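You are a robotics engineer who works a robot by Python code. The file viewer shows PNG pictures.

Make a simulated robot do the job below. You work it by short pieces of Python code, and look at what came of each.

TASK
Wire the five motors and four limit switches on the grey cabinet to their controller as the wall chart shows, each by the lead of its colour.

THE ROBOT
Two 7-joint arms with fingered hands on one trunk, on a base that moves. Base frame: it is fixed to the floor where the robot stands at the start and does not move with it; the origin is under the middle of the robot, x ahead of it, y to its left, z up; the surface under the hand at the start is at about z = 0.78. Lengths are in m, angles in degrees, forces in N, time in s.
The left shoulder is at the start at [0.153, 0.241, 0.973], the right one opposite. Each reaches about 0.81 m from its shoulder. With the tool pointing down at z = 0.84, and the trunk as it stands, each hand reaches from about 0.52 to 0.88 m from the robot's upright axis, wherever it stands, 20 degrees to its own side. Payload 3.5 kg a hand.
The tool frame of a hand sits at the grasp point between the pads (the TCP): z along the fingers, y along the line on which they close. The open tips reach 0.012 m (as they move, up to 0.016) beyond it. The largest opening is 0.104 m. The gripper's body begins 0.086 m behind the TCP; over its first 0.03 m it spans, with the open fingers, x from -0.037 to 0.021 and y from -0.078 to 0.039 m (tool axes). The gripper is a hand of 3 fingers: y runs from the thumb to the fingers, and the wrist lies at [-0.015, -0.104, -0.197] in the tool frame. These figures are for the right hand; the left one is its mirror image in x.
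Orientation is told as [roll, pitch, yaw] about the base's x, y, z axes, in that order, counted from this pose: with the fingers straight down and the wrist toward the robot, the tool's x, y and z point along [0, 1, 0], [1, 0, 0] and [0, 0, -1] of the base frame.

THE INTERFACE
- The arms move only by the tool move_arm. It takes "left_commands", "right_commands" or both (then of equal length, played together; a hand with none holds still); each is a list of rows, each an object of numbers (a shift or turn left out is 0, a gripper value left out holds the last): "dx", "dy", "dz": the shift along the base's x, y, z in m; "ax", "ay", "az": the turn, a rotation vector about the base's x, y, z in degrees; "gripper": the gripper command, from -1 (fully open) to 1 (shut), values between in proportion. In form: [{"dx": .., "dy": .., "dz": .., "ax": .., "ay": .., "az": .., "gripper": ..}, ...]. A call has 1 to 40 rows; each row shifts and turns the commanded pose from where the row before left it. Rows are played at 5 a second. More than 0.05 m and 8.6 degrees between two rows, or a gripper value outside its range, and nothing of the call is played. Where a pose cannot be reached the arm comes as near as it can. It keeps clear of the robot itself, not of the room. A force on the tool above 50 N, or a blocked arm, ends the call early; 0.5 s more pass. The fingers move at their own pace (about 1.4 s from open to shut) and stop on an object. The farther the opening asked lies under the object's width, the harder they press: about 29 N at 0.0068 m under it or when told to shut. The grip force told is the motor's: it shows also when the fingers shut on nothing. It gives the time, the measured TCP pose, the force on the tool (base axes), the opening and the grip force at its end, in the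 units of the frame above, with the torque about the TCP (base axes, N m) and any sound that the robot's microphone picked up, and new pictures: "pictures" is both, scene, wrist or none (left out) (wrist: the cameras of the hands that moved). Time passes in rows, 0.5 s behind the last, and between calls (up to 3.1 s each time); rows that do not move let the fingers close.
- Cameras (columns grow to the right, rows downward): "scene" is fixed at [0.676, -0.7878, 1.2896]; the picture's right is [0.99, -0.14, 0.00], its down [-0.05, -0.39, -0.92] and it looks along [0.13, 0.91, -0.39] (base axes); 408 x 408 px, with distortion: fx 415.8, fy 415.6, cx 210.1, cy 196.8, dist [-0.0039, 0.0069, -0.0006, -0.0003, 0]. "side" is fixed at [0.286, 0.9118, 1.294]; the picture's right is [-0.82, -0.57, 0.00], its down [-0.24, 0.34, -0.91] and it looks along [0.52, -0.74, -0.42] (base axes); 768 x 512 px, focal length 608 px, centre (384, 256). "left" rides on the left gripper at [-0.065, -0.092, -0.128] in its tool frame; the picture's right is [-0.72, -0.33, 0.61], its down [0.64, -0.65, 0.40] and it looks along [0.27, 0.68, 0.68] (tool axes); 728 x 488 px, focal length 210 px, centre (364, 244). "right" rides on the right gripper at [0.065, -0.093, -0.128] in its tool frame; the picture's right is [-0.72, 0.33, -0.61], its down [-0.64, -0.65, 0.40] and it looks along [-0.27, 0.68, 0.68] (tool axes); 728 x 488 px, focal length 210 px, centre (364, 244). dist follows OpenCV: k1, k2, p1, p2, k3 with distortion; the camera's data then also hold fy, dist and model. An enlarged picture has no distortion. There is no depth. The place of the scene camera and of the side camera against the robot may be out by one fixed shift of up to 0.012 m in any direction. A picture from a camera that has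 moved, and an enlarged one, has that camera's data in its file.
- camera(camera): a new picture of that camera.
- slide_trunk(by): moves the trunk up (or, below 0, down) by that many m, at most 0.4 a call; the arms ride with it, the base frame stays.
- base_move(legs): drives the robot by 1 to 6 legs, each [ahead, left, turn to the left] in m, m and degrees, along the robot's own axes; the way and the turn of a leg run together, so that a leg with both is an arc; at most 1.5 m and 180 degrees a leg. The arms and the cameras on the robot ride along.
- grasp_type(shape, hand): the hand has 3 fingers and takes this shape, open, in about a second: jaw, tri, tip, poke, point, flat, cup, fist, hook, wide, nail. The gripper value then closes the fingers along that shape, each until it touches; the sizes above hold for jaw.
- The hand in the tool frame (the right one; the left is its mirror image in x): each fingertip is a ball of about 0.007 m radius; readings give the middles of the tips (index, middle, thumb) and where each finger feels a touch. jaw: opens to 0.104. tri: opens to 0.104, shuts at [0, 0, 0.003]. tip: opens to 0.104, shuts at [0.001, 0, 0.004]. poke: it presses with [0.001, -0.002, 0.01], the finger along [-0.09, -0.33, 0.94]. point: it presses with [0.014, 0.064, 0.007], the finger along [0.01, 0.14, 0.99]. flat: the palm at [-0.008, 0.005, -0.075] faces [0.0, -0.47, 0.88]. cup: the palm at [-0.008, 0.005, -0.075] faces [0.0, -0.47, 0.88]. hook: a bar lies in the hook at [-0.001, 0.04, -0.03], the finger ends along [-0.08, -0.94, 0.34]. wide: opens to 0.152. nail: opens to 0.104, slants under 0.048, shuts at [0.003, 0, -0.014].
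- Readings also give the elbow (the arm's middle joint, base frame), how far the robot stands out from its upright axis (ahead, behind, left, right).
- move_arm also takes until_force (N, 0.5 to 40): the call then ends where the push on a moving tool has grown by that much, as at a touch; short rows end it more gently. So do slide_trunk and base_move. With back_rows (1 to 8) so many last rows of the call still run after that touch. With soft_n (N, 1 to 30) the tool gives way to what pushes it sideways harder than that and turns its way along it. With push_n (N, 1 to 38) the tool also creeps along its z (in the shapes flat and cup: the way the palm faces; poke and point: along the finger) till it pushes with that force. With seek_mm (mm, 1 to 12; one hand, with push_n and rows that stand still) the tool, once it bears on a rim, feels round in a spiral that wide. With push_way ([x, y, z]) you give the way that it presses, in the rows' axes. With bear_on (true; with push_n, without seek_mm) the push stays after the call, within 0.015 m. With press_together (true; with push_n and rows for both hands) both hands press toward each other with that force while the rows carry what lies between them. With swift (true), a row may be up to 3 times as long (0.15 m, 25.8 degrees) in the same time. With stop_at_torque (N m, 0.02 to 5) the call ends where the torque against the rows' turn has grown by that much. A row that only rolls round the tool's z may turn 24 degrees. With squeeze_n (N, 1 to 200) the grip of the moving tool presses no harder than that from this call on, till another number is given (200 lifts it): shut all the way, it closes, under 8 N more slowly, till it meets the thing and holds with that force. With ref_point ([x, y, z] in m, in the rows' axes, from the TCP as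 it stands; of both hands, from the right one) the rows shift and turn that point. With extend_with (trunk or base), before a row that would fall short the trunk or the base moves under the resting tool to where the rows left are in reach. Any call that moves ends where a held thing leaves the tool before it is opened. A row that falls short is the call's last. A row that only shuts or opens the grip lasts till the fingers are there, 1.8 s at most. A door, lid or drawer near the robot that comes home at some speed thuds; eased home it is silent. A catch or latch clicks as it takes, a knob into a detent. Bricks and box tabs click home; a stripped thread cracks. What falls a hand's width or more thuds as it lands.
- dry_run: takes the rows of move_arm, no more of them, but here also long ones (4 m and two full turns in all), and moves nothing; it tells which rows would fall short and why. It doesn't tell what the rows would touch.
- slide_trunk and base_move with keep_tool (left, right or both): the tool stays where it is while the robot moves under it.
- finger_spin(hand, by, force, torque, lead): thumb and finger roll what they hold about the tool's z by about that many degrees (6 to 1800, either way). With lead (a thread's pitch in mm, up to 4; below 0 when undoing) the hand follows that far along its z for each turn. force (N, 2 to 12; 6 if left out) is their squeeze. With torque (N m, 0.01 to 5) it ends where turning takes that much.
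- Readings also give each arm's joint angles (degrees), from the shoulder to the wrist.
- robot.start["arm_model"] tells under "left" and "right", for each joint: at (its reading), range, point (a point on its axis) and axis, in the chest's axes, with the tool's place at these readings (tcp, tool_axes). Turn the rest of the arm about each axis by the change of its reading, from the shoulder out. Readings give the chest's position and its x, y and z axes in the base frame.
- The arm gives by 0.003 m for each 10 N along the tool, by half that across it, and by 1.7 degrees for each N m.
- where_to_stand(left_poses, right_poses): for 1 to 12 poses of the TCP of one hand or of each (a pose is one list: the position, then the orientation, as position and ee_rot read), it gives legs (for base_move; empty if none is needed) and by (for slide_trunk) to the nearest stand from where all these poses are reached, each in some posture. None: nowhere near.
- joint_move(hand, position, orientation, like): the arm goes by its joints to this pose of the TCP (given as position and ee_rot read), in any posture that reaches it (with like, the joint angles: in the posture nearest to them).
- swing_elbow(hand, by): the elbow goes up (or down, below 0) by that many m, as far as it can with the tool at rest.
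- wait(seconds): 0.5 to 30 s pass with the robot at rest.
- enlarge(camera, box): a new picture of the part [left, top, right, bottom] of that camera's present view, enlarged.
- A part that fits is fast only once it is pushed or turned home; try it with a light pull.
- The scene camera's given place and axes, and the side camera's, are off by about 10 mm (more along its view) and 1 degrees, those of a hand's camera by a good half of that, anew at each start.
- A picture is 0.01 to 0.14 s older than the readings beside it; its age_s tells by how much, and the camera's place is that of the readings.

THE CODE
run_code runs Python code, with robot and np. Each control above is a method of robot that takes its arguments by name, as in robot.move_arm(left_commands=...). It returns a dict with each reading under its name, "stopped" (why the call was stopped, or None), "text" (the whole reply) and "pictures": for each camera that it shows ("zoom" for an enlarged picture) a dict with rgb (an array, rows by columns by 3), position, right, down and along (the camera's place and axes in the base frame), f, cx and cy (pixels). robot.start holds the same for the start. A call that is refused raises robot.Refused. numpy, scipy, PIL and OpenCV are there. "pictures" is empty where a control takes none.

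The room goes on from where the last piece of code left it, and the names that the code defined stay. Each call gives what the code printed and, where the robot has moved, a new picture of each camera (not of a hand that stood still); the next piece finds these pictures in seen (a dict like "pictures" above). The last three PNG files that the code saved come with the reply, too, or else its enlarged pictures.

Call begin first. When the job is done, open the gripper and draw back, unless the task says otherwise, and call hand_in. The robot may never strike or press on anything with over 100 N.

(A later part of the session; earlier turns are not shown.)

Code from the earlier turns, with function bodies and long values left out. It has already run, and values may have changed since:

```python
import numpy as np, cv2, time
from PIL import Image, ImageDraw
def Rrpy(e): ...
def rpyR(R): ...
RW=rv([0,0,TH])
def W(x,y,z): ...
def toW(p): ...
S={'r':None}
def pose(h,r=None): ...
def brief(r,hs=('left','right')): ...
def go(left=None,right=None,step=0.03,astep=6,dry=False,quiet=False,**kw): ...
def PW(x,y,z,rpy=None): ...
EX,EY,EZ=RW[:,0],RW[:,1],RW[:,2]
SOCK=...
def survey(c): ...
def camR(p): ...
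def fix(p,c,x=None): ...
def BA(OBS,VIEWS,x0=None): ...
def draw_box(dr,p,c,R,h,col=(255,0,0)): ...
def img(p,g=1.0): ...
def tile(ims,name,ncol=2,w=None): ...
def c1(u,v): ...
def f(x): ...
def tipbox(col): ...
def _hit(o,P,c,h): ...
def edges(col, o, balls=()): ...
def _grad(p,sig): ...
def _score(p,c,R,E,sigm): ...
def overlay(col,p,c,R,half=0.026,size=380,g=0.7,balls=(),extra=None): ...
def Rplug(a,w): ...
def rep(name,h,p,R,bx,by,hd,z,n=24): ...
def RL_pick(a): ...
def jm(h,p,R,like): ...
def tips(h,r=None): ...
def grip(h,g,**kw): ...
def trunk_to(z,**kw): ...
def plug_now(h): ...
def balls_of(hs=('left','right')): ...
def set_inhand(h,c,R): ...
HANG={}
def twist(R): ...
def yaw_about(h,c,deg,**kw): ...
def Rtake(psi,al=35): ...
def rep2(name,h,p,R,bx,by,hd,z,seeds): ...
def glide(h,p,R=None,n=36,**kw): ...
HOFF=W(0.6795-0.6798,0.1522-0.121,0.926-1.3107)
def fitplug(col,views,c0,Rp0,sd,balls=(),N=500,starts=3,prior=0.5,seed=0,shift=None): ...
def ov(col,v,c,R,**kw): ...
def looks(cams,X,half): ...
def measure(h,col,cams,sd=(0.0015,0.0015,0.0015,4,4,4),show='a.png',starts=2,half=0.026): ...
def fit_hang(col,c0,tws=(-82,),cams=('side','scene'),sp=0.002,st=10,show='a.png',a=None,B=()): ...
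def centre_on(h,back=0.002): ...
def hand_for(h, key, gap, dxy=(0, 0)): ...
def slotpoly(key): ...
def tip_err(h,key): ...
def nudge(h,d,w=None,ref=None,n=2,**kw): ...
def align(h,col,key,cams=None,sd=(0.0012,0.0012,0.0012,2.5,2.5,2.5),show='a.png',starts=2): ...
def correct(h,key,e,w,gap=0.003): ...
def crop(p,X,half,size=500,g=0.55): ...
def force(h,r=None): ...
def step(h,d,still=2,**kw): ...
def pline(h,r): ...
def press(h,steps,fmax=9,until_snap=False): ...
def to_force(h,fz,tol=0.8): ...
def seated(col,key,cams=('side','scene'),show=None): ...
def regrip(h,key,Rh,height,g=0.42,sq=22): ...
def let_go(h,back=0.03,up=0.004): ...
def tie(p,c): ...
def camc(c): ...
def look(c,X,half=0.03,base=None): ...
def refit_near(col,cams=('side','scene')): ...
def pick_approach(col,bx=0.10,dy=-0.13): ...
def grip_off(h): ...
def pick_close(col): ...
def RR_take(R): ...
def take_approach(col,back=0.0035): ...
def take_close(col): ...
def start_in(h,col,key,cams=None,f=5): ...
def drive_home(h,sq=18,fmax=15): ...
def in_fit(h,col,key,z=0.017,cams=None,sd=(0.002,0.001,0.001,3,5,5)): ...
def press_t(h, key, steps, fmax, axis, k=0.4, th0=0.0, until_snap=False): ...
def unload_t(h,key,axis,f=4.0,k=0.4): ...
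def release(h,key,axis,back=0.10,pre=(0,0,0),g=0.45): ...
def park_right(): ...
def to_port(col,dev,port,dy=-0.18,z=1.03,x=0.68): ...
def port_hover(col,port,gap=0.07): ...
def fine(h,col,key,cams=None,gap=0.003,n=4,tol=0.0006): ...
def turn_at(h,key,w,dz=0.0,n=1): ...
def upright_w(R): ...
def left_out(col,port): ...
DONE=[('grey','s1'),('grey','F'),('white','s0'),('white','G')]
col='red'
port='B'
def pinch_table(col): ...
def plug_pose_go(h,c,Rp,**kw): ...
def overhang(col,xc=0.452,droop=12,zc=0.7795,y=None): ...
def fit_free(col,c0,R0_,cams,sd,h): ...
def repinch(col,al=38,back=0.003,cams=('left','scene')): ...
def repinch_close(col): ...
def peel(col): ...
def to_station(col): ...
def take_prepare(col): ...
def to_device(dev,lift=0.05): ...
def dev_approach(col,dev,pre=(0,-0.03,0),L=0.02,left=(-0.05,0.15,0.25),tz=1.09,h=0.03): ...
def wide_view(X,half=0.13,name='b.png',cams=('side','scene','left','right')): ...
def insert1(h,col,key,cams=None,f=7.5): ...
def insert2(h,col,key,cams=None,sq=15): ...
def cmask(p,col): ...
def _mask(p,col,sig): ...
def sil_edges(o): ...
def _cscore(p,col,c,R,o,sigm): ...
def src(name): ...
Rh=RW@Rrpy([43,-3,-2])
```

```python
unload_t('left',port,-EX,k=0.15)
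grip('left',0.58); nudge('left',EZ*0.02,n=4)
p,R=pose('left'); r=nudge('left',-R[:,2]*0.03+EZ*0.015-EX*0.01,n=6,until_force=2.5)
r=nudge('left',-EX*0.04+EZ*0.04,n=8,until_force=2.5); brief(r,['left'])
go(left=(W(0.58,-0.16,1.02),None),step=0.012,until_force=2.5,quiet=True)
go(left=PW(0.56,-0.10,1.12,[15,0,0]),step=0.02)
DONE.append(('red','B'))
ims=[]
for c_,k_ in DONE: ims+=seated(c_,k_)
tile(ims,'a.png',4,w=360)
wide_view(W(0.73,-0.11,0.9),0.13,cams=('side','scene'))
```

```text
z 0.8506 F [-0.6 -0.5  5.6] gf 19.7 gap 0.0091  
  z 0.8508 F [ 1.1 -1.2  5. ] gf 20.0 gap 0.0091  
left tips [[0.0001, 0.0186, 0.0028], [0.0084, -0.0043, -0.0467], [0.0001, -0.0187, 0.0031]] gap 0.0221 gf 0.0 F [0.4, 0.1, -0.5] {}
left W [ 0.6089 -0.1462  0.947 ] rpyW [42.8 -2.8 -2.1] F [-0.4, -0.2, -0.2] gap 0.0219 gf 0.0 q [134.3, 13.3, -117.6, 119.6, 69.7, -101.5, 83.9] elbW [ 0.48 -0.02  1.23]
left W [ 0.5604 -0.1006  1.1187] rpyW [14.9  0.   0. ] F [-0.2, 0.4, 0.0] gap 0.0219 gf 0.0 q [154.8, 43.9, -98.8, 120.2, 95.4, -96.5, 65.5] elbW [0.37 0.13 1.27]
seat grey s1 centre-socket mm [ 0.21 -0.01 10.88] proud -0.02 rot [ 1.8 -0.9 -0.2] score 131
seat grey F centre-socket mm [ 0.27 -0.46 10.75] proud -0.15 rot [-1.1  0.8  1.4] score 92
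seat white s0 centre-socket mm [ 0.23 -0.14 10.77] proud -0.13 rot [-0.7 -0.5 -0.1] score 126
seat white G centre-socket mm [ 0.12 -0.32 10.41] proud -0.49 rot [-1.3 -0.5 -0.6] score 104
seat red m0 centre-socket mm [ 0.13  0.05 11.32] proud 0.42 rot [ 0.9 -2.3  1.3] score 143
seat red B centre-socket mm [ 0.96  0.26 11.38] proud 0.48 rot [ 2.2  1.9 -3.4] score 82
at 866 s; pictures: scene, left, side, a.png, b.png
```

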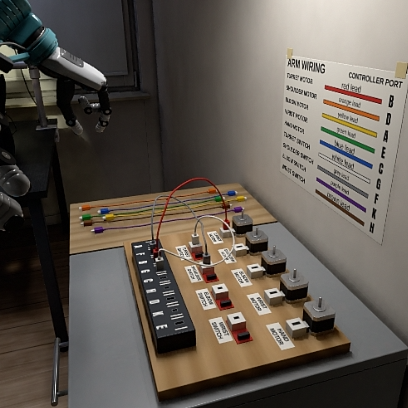

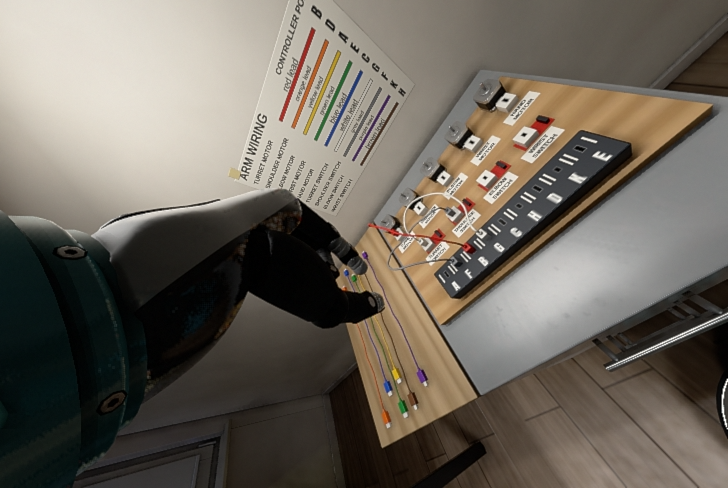

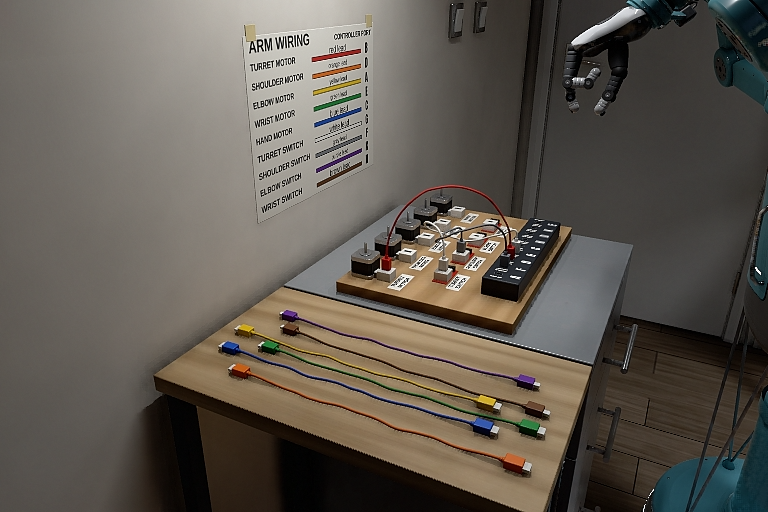

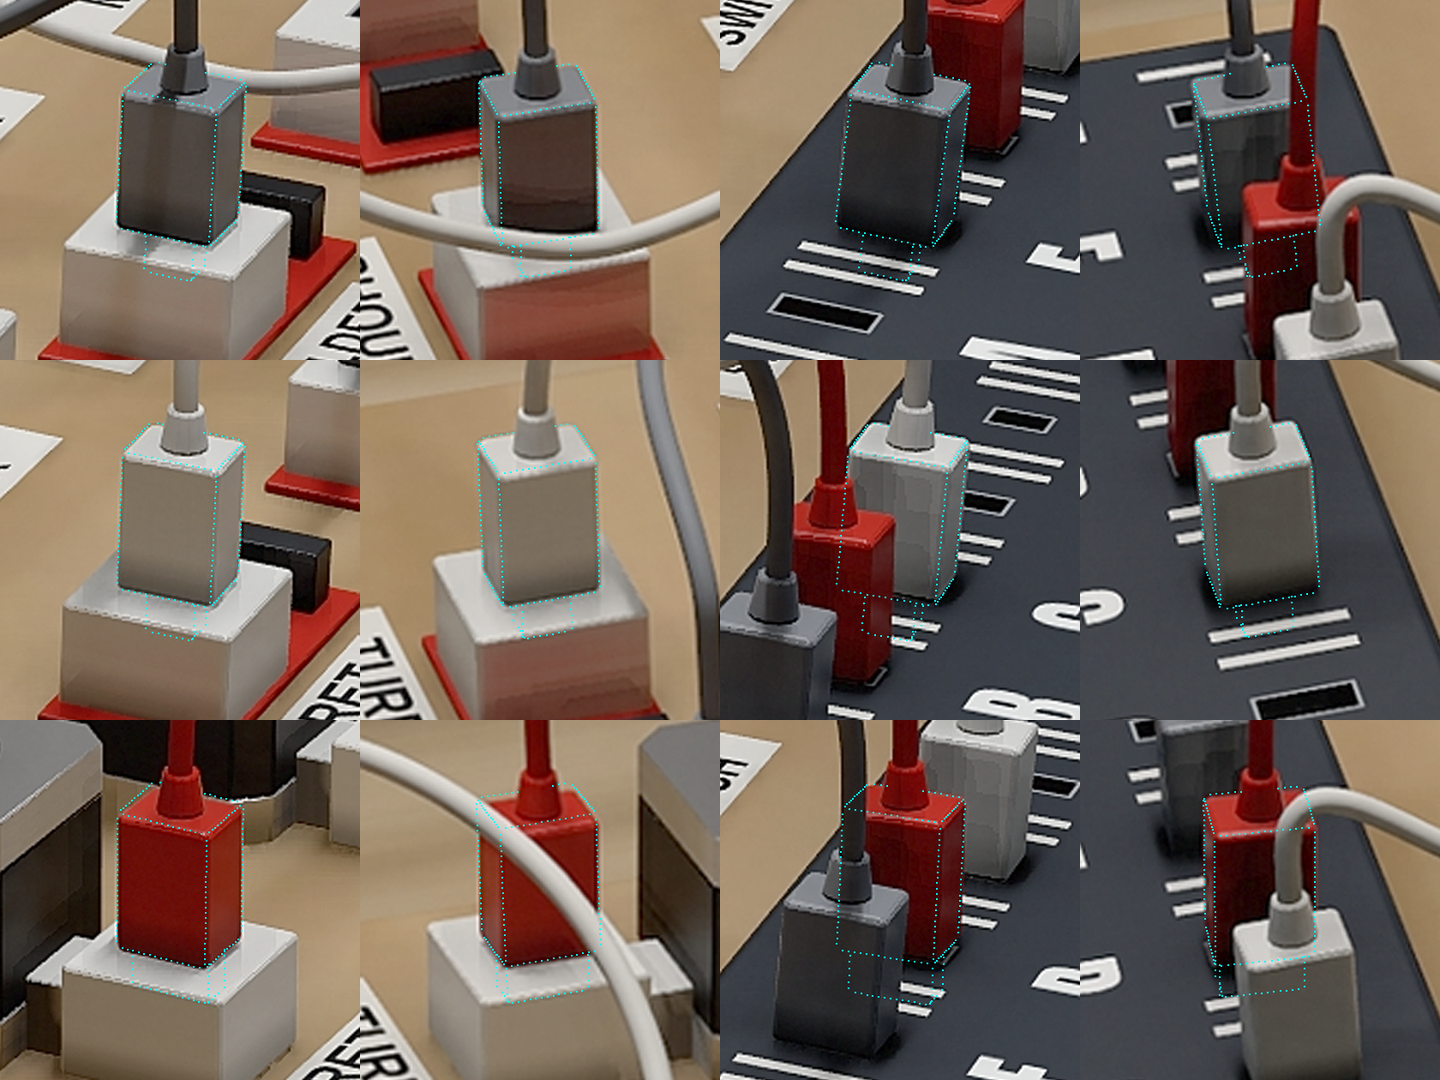

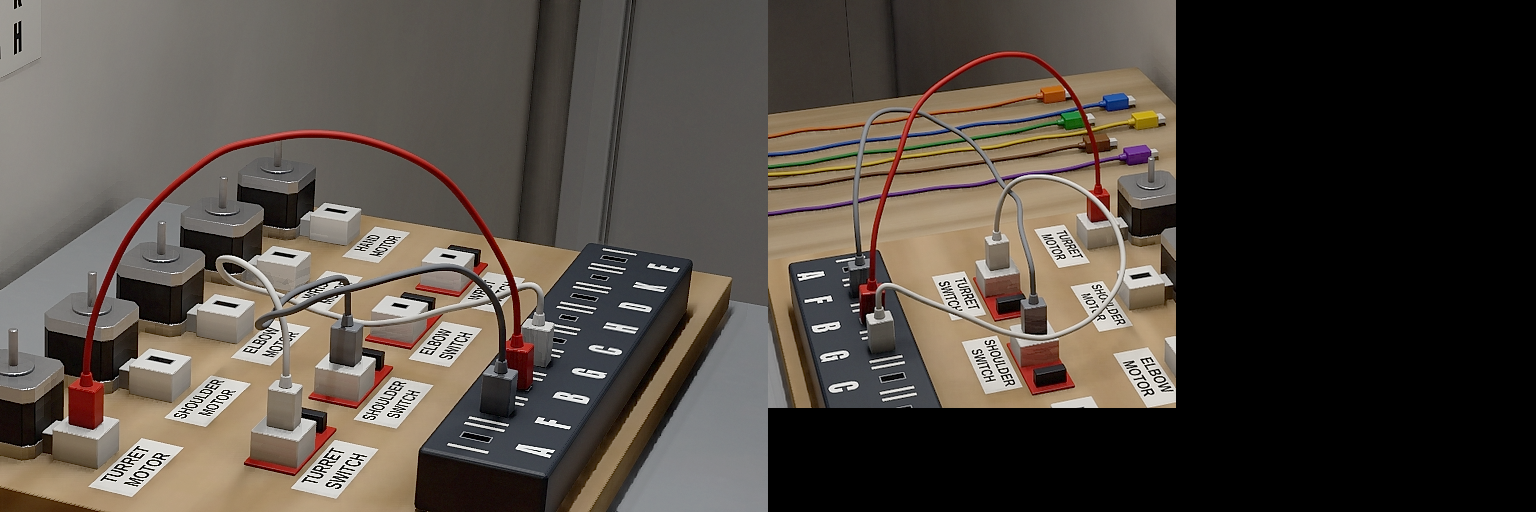

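```python
v=look('side',SOCK['B']+EZ*0.004,0.015); print(v['rgb'].shape)
P=SOCK['B']
def cropv(v,X,half,size=600,gain=1.0):
    d=X-v['position']; z=d@v['along']; u=v['cx']+v['f']*(d@v['right'])/z; w=v['cy']+v['f']*(d@v['down'])/z; h=half*v['f']/z
    im=Image.fromarray(np.clip((np.asarray(v['rgb'])/255.)**(1/gain)*255,0,255).astype('uint8'))
    return im.crop((int(u-h),int(w-h),int(u+h),int(w+h))).resize((size,size),Image.BICUBIC)
v2=look('scene',SOCK['B']+EZ*0.004,0.015)
tile([cropv(v,P+EZ*0.006,0.02,gain=1.6),cropv(v2,P+EZ*0.006,0.02,gain=1.6)],'a.png',2)
col,dev,port='orange','m1','D'
ims=refit_near(col); tile(ims,'b.png',2)
```

```text
(512, 768, 3)
orange [0.5216 0.3137 0.786 ] moved [0.2 0.3 0. ] score 144
at 866 s; pictures: a.png, b.png
```

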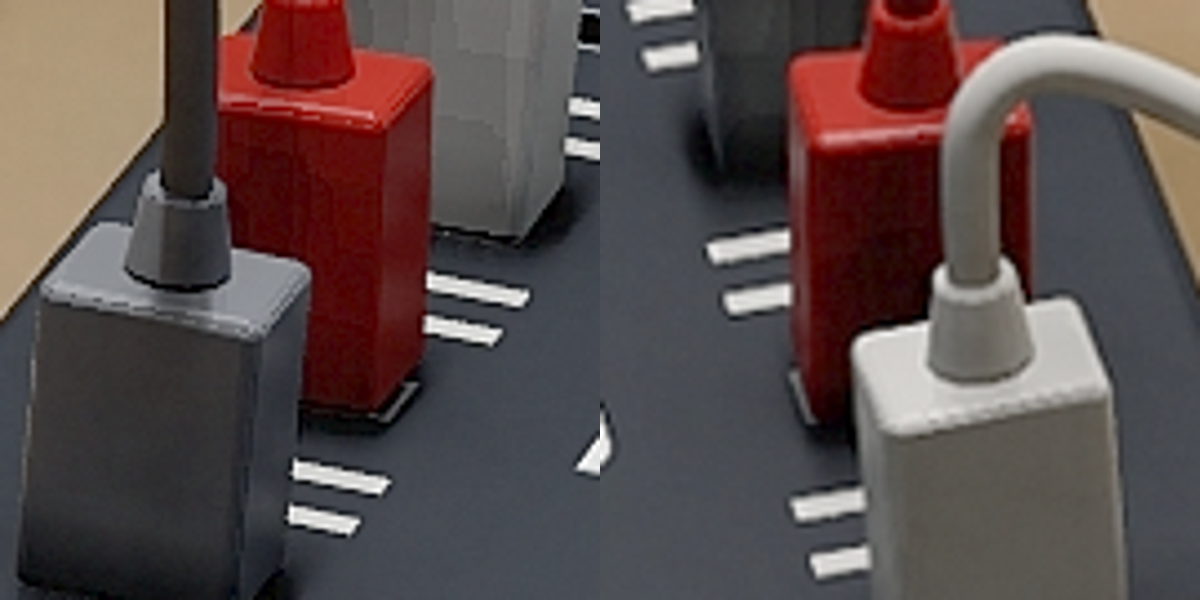

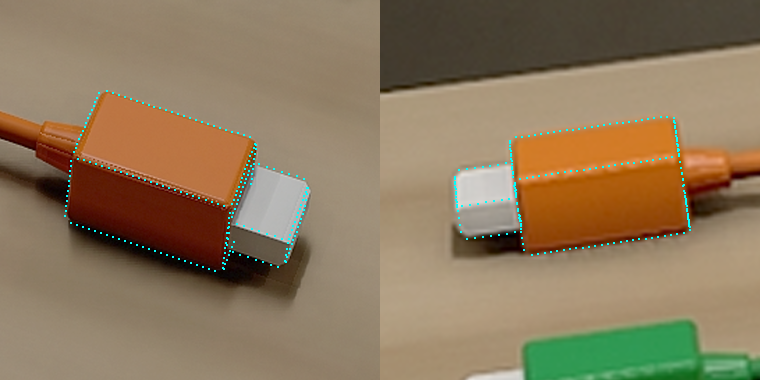

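```python
pick_approach(col)
ims=pinch_table(col); tile(ims,'a.png',2)
```

```text
base [ 0.103   0.1947 -0.6   ] None
chest [0.1531, 0.2202, 1.1018] None
left W [0.5525 0.3137 0.9813] rpyW [-45.1   0.  -89.1] F [0.3, 0.1, -0.4] gap 0.0219 gf 0.0 q [92.6, 32.8, -69.2, 75.1, 134.0, -98.8, -22.2] elbW [0.47 0.57 1.06]
left tips [[0.0006, 0.0204, 0.0039], [0.0084, -0.0043, -0.0467], [0.0003, -0.022, 0.0034]] gap 0.027 gf 0.1 F [0.3, -0.9, -0.2] {}
left tips [[-0.0006, 0.017, 0.0038], [0.0084, -0.0043, -0.0467], [0.0002, -0.0169, 0.0029]] gap 0.0216 gf 0.0 F [0.4, -0.2, -0.9] {}
left W [0.5254 0.3141 0.8138] rpyW [-45.1   0.1 -89. ] F [-0.1, -0.8, -0.8] gap 0.021 gf 0.0 q [76.2, 34.4, -75.1, 76.3, 124.5, -87.9, -36.8] elbW [0.45 0.58 0.98]
left W [0.5271 0.3127 0.7922] rpyW [-44.7  -0.1 -88.8] F [0.1, 0.3, 0.4] gap 0.0243 gf 0.0 q [74.2, 33.1, -75.2, 73.7, 122.9, -87.3, -39.6] elbW [0.45 0.58 0.97]
STOPPED stopped in row 7 (left hand): the force on the tool changed by as much as was asked; the commanded pose now lies on the row's line, as far along as the tool got
tips-plug [[ -3.7  18.9   3.6]
 [ -3.2 -17.9   4.6]] z [0.7896 0.7906] [None, None, [0.0047, -0.0208, 0.0105]]
left tips [[-0.0006, 0.0134, 0.0028], [0.0083, -0.003, -0.053], [-0.0013, -0.0121, 0.0031]] gap 0.0136 gf 8.4 F [0.0, -0.2, 3.3] {'left_touch': [[-0.0003, 0.0098, 0.0059], None, [-0.0003, -0.0076, 0.0052]]}
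z [0.7886 0.7888]
fit [58.1] d [ 0.5  1.5 -1.3 -1.3 -2.  -2.3] alt [ 0.5  1.5 -1.3 -1.3 -2.  -2.3] inhand mm [1.2 2.1 6.3] alpha -47.3 ay -2.4 shifts {}
grip off [-0.3 -1.   3.5]
at 884 s; pictures: scene, right, left, side, a.png
```

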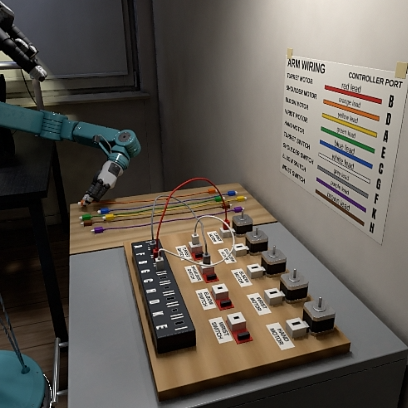

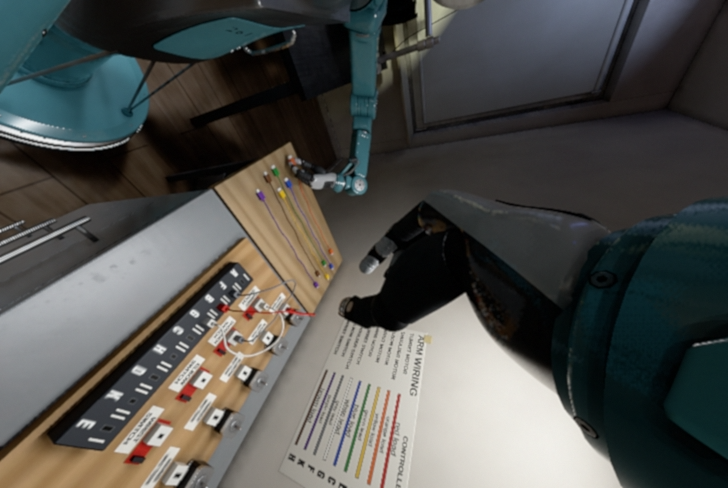

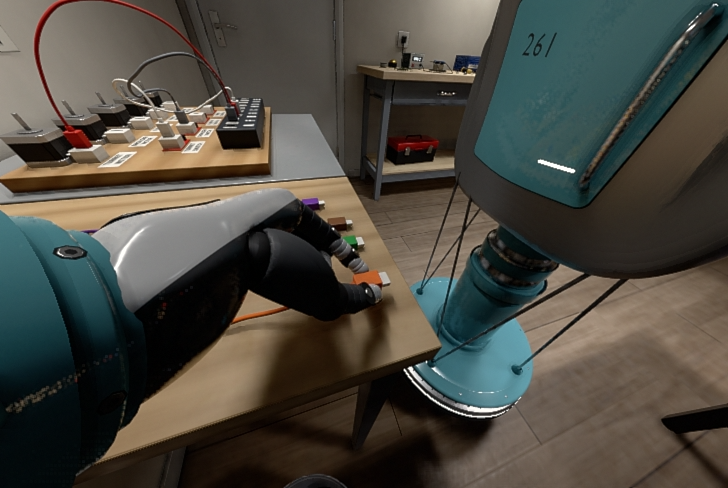

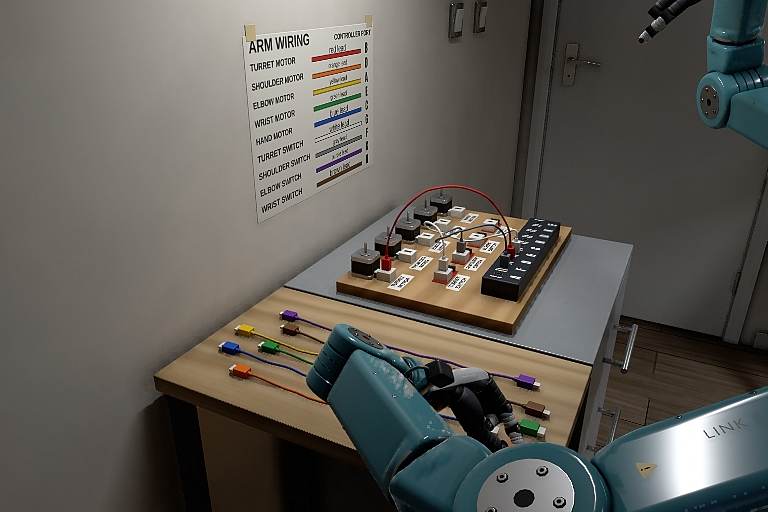

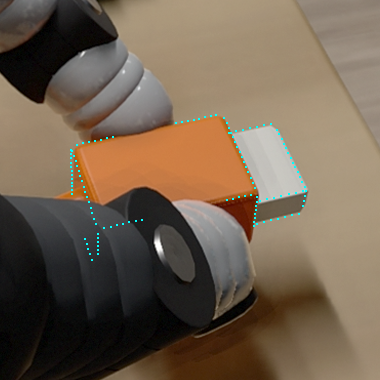

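```python
overhang(col); grip('left',0.3); step('left',np.zeros(3),4)
ims=repinch(col); tile(ims,'a.png',4)
```

```text
left W [0.4549 0.314  0.786 ] rpyW [-31.1  -2.2 -88.3] F [-0.2, -0.3, 0.1] gap 0.0143 gf 3.4 q [68.1, 49.3, -74.1, 107.5, 112.5, -68.8, -33.0] elbW [0.39 0.65 0.98]
left tips [[-0.0001, 0.0259, 0.004], [0.0088, -0.003, -0.0489], [0.0001, -0.0257, 0.0023]] gap 0.0378 gf 0.1 F [0.3, -0.1, 0.6] {}
free [0.4549 0.3129 0.7708] axis [-0.89  0.   -0.45] w [ 0.01 -1.   -0.02] [102, 102] {'scene': [-0.8, 0.1, 0.4]}
left W [0.4591 0.3141 0.7752] rpyW [-25.3   1.3 -89.5] F [0.5, -0.7, 0.0] gap 0.0378 gf 0.0 q [69.4, 48.8, -75.7, 110.3, 105.0, -67.3, -30.2] elbW [0.39 0.64 0.98]
free [0.4539 0.3124 0.7706] axis [-0.88 -0.01 -0.47] w [ 0.03 -1.   -0.02] [127, 127] {'scene': [-0.4, 0.5, 1.2]}
  e (a,w,t) mm [ 1.3  0.9 -0.1]
at 892 s; pictures: scene, left, side, a.png
```

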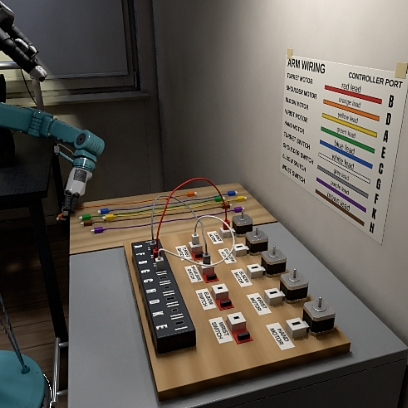

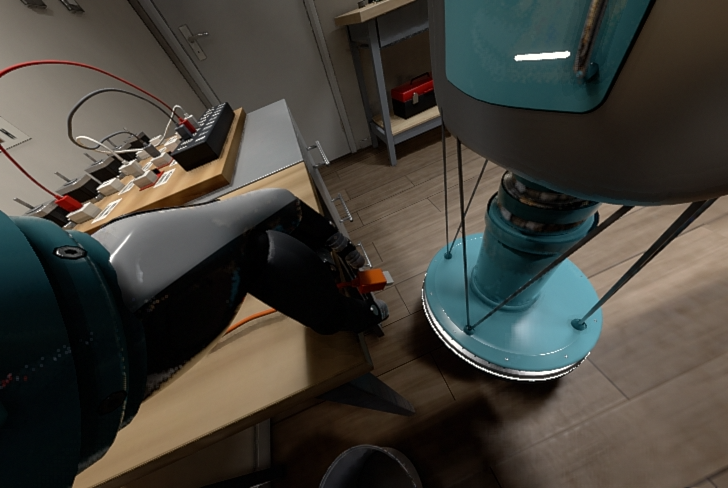

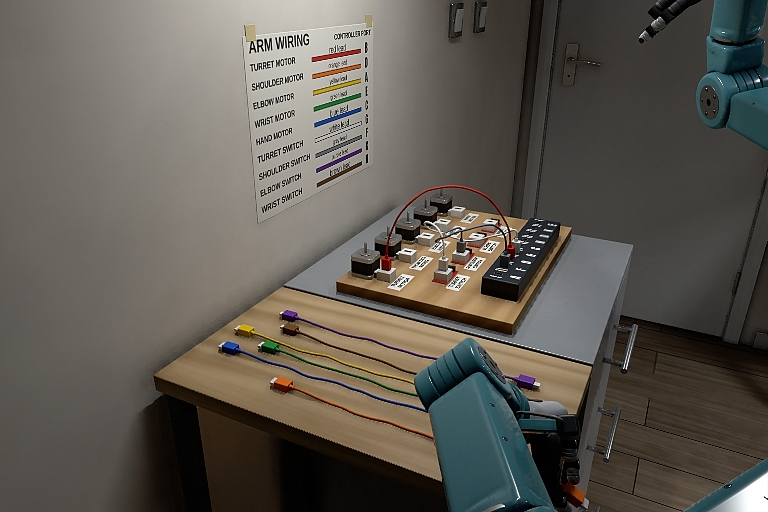

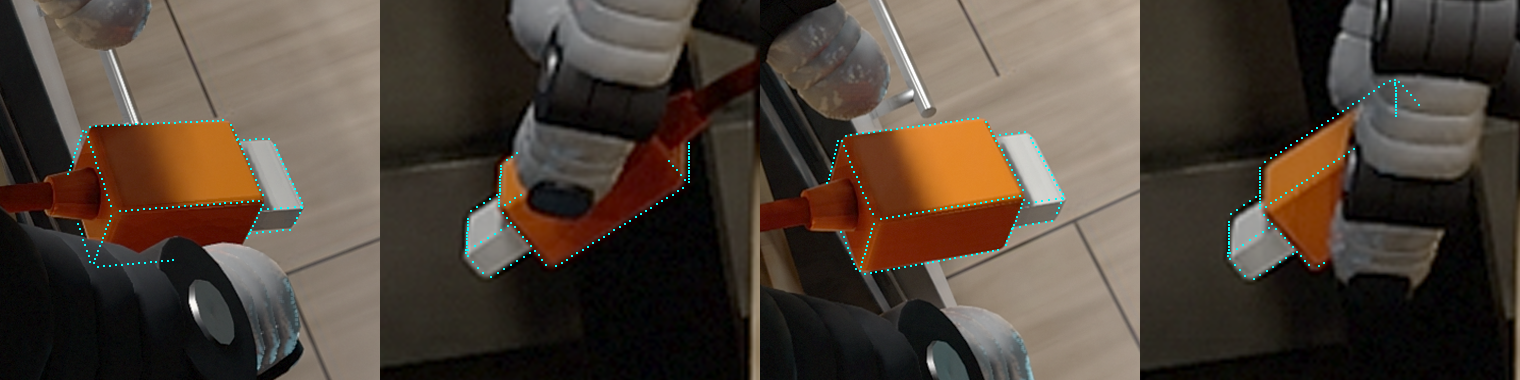

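```python
ims=repinch_close(col); tile(ims,'a.png',4)
off=grip_off('left')
if abs(off[2])<2.2 and S['r']['left_grasp_force']>7:
    peel(col); ims=to_station(col); tile(ims,'b.png',4)
```

```text
left tips [[-0.0011, 0.0181, 0.0042], [0.0082, -0.0042, -0.0491], [-0.0002, -0.0167, 0.002]] gap 0.0273 gf 0.0 F [0.2, -0.7, 0.3] {}
left tips [[-0.0011, 0.0132, 0.0043], [0.0092, -0.0028, -0.0486], [0.0007, -0.0139, 0.0031]] gap 0.014 gf 5.5 F [-0.1, -1.1, -0.3] {'left_touch': [[-0.0009, 0.0078, 0.0038], None, [-0.001, -0.007, 0.0031]]}
left tips [[-0.0011, 0.0132, 0.0043], [0.0097, -0.0018, -0.0575], [-0.0002, -0.0123, 0.0034]] gap 0.0105 gf 8.6 F [0.0, 0.2, 0.5] {'left_touch': [[-0.0001, 0.0083, 0.0046], None, [-0.0008, -0.0071, 0.0033]]}
fit [100.6, 100.5] d [-0.1 -1.2  0.8 -0.4  0.7 -3.3] alt [-0.1 -1.3  0.8 -0.7  0.6 -3.4] inhand mm [-3.1  0.4  5.9] alpha -36.0 ay -2.3 shifts {'scene': [-0.4, 0.2, 0.6]}
grip off [-3.1 -0.1 -0.8]
left W [0.6899 0.2857 1.3101] rpyW [-90.    0.2   0.1] F [0.1, -0.3, -0.2] gap 0.011 gf 8.8 q [121.6, 51.6, -76.1, 96.2, 112.2, -26.7, 84.5] elbW [0.41 0.65 1.17]
chest [0.1308, 0.2173, 1.1696] None
base [ 0.112   0.1728 -0.6   ] None
left W [0.6942 0.0462 1.3861] rpyW [-89.9   0.3  -0.1] F [-0.9, 0.3, -0.4] gap 0.0107 gf 8.6 q [101.2, 10.0, -51.3, 80.5, 59.0, -42.1, 110.2] elbW [0.48 0.44 1.2 ]
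hang [0.697  0.0844 1.0062] twist -72.7 axis [ 0.008  0.006 -1.   ] [(137, -73), (83, 2), (73, 59)] {'side': [-0.1, -0.0, 0.0], 'scene': [0.1, 0.0, 0.1]}
at 926 s; pictures: scene, right, left, side, a.png, b.png
```

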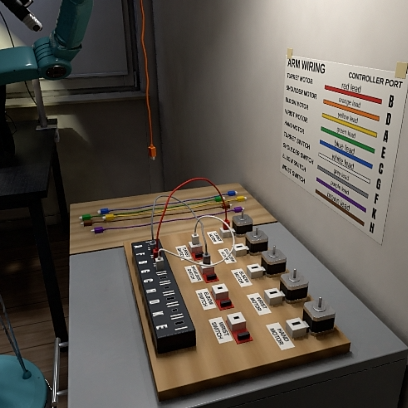

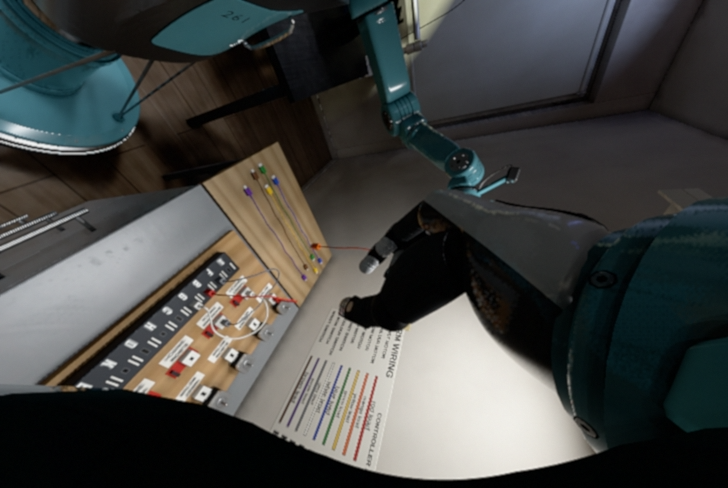

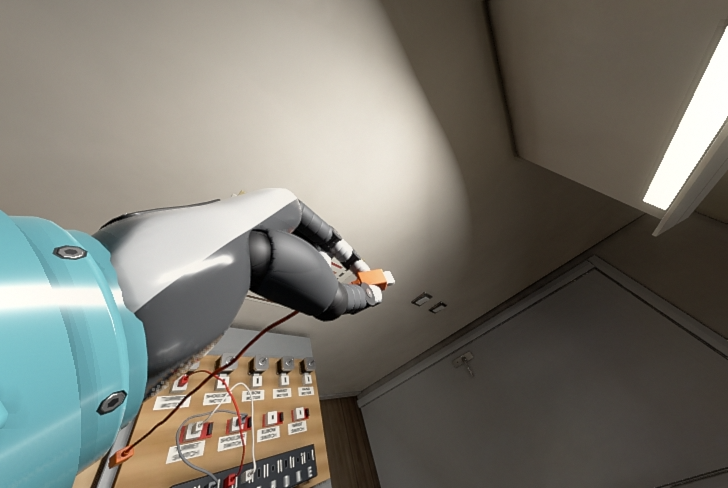

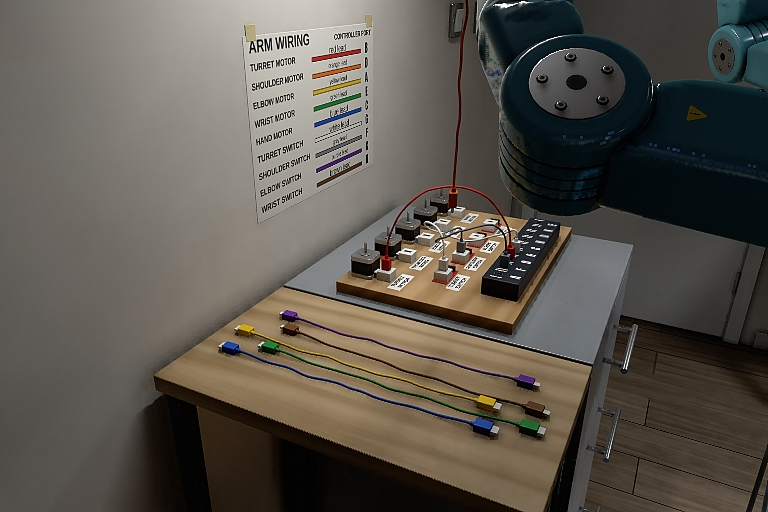

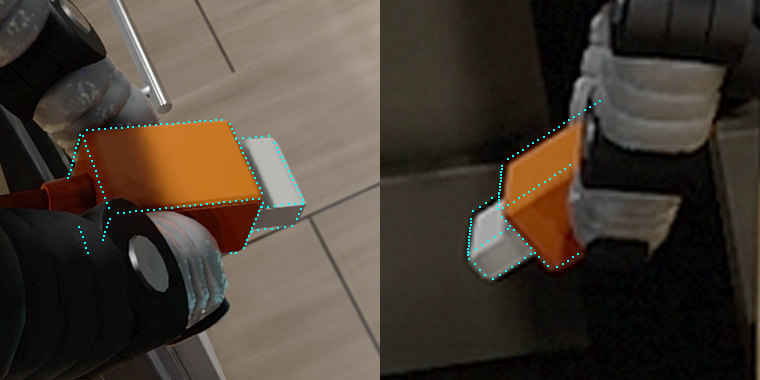

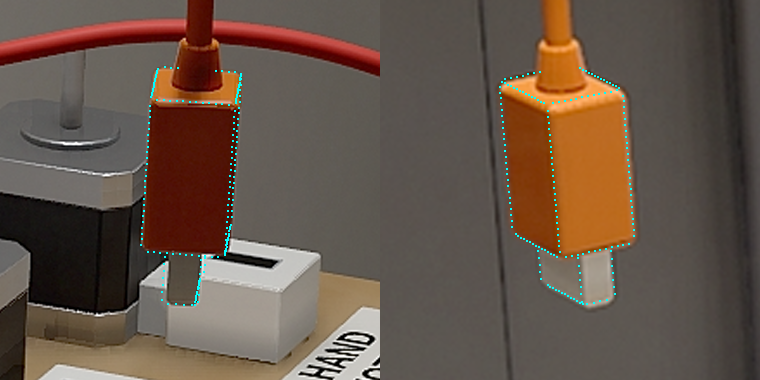

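```python
for n in ['RR_take','twist','glide','fit_hang','fit_free','Rgrasp','Rplug']: print(src(n))
print(HOFF, toW(HOFF))
Rt=RR_take(HANG['R']); print(rpyR(RW.T@Rt))
r=go(left=PW(0.695,0.045,1.385,[-90,0,35]),dry=True)
```

```text
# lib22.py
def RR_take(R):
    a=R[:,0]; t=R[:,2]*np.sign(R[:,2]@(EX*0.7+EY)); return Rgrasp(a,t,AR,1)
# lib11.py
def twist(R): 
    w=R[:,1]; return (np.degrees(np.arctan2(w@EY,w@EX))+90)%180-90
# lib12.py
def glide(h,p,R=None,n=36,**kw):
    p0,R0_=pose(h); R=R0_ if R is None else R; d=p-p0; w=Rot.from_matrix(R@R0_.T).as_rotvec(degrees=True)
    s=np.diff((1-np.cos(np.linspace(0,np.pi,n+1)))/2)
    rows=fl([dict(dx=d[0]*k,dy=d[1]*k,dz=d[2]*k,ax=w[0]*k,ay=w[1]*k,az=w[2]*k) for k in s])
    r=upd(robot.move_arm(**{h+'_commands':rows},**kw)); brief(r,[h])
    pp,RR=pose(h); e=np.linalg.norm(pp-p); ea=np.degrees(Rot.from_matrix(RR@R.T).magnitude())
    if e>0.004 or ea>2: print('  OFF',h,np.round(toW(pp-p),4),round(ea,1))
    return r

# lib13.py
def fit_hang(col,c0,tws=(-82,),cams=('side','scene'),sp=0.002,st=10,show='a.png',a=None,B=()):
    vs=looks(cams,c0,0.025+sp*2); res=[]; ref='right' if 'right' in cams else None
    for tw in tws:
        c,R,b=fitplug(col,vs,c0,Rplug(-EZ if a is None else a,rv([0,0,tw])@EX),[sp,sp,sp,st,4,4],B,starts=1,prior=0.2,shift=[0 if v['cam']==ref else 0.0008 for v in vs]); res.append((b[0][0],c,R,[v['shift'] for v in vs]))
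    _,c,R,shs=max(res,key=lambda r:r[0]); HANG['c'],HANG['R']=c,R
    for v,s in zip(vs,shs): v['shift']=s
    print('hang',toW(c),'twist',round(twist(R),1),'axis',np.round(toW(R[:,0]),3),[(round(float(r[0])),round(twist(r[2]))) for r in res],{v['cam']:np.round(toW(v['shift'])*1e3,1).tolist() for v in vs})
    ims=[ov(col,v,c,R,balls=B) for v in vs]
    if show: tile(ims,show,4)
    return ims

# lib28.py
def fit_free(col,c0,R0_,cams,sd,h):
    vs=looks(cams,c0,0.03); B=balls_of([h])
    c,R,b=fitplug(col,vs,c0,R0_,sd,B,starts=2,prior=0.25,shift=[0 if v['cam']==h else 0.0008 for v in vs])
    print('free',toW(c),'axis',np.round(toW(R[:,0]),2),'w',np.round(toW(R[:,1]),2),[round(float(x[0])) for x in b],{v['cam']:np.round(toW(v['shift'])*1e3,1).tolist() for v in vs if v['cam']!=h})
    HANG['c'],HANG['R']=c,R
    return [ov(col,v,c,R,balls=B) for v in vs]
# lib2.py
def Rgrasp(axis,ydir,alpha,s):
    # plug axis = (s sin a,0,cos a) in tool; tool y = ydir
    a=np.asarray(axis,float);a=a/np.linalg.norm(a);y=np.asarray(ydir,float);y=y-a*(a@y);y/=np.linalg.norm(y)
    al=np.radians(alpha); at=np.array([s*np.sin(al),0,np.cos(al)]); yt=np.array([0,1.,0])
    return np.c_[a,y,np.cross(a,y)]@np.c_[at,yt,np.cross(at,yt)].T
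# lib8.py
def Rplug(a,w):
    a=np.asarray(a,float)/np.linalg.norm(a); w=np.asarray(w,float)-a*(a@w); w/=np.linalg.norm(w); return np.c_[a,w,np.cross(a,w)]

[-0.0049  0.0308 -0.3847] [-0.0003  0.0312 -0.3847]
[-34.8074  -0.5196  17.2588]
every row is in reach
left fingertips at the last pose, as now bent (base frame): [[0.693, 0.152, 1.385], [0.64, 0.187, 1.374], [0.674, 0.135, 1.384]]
at 926 s; pictures: scene, side
```

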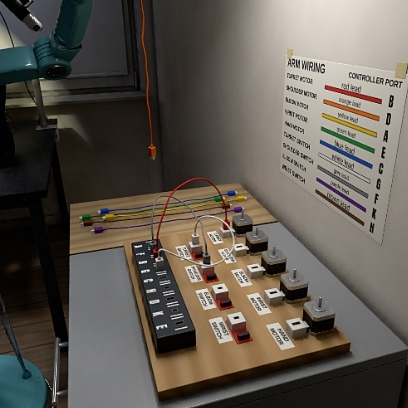

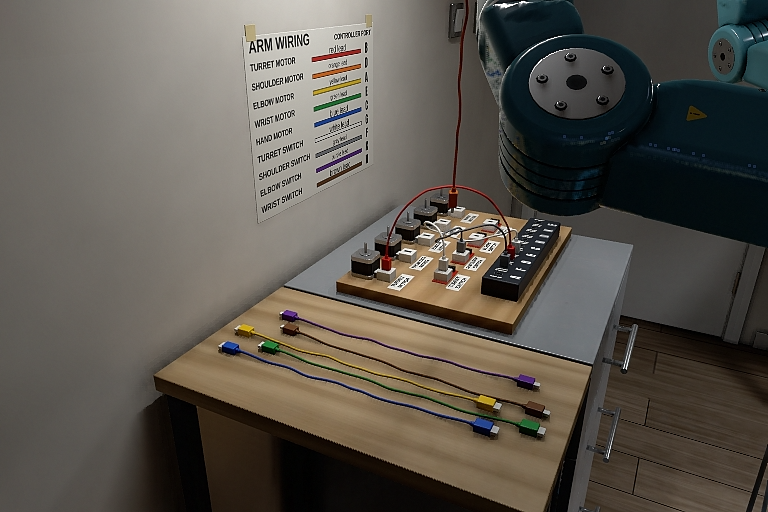

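```python
take_prepare(col); ims=take_approach(col); tile(ims,'a.png',3)
```

```text
psi -73
right tips [[-0.0001, 0.0248, 0.0041], [-0.0087, -0.0043, -0.0469], [0.0001, -0.0264, 0.0032]] gap 0.0346 gf 0.1 F [0.8, -0.5, -0.7] {'left_touch': [[-0.0003, 0.0071, 0.0037], None, [0.0002, -0.0063, 0.0032]]}
right W [0.5881 0.1323 1.0209] rpyW [-35.1  -0.7  17. ] F [0.2, -0.3, -0.4] gap 0.0346 gf 0.0 q [107.2, 6.8, -93.2, 109.3, 53.0, -110.2, 66.3] elbW [ 0.48 -0.08  1.21]
right W [0.6982 0.0872 1.0121] rpyW [-35.1  -0.7  17.2] F [0.0, 0.5, 0.7] gap 0.0346 gf 0.1 q [107.6, 13.0, -98.9, 92.6, 49.1, -91.2, 51.7] elbW [ 0.48 -0.11  1.21]
hang [0.6982 0.0793 1.0065] twist -71.7 axis [ 0.002 -0.002 -1.   ] [(193, -72)] {'side': [-0.5, 0.1, -0.9], 'scene': [-0.9, 0.1, -0.1], 'right': [0.0, 0.0, 0.0]}
  e (a,w,t) mm [-0.4  5.3  1.7]
hang [0.6983 0.0787 1.006 ] twist -72.2 axis [ 0.007 -0.005 -1.   ] [(207, -72)] {'side': [-0.3, 0.1, -0.5], 'scene': [-1.1, 0.3, 0.6], 'right': [0.0, 0.0, 0.0]}
  e (a,w,t) mm [ 1.1  2.  -0.2]
hang [0.6982 0.0784 1.0062] twist -72.0 axis [ 0.002 -0.01  -1.   ] [(202, -72)] {'side': [-0.2, 0.2, -0.8], 'scene': [-1.0, 0.3, 0.4], 'right': [0.0, 0.0, 0.0]}
  e (a,w,t) mm [-1.5  0.3 -0.4]
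at 946 s; pictures: scene, right, side, a.png
```

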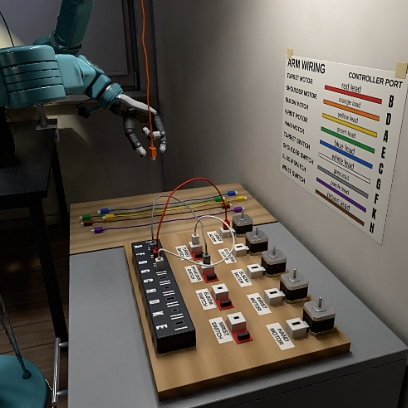

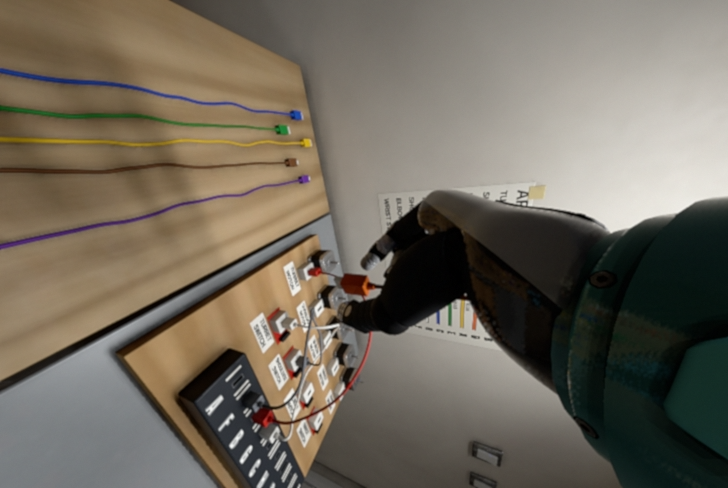

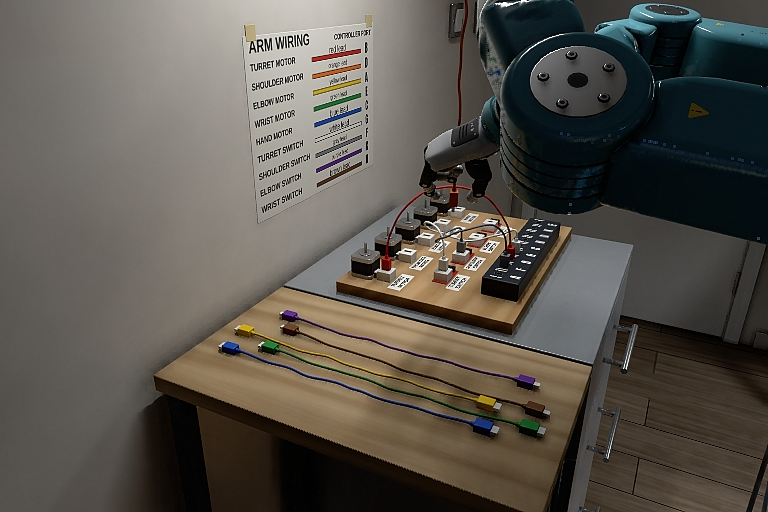

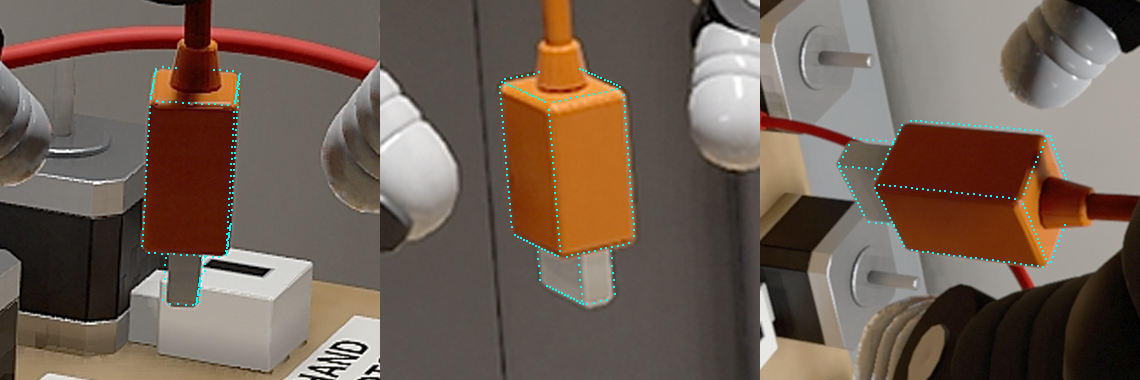

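```python
ims=take_close(col); tile(ims,'a.png',3)
off=grip_off('right')
if abs(off[1])<3 and S['r']['right_grasp_force']>7 and S['r']['right_finger_gap']>0.004:
    to_device(dev,lift=0.07)
    wide_view(W(0.79,-0.12,0.95),0.16,cams=('side','scene','right'))
```

```text
right tips [[0.0002, 0.0204, 0.0043], [-0.0087, -0.0043, -0.0469], [0.0004, -0.0213, 0.0035]] gap 0.0267 gf 0.0 F [-0.4, 0.6, 0.4] {'left_touch': [[0.0002, 0.0083, 0.0041], None, [0.0002, -0.0071, 0.0025]]}
right tips [[0.001, 0.0111, 0.0041], [-0.009, -0.0043, -0.0489], [-0.0001, -0.0118, 0.003]] gap 0.0105 gf 5.0 F [0.1, 1.1, 0.3] {'left_touch': [[-0.0003, 0.0085, 0.0048], None, [-0.0003, -0.0063, 0.0031]], 'right_touch': [[0.0011, 0.0062, 0.0031], None, [0.0004, -0.0061, 0.0038]]}
right tips [[0.001, 0.0111, 0.0041], [-0.0076, -0.0018, -0.0584], [-0.0004, -0.0112, 0.0031]] gap 0.0079 gf 9.1 F [-0.7, 0.8, -0.1] {'left_touch': [[0.0003, 0.0077, 0.0045], None, [-0.0002, -0.0072, 0.0024]], 'right_touch': [[0.0008, 0.006, 0.0043], None, [-0.0001, -0.0061, 0.0024]]}
fit [143.8, 143.8] d [-0.1 -0.3 -0.6  1.  -2.3  1.5] alt [-0.1 -0.3 -0.6  1.  -2.3  1.6] inhand mm [1.1 0.2 5.2] alpha 33.0 ay -3.2 shifts {'side': [0.1, 0.3, -0.8], 'scene': [-0.6, 0.2, 0.2]}
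grip off [-1.7 -0.2  0.3]
base [ 0.1392 -0.0045 -0.6   ] None
left W [0.7576 0.0241 1.3012] rpyW [-74.9   0.1   0.2] F [-0.3, 0.5, 0.2] gap 0.0109 gf 9.4 q [94.5, 31.0, -48.7, 84.9, 83.5, -50.3, 78.9] elbW [0.49 0.37 1.17]
right W [ 0.8082 -0.0964  1.0811] rpyW [-33.1  -3.1  90. ] F [-0.8, 0.3, 0.4] gap 0.0083 gf 9.0 q [103.1, 28.7, -81.7, 70.1, 104.0, -52.1, -63.0] elbW [ 0.49 -0.37  1.2 ]
at 959 s; pictures: scene, right, left, side, a.png, b.png
```

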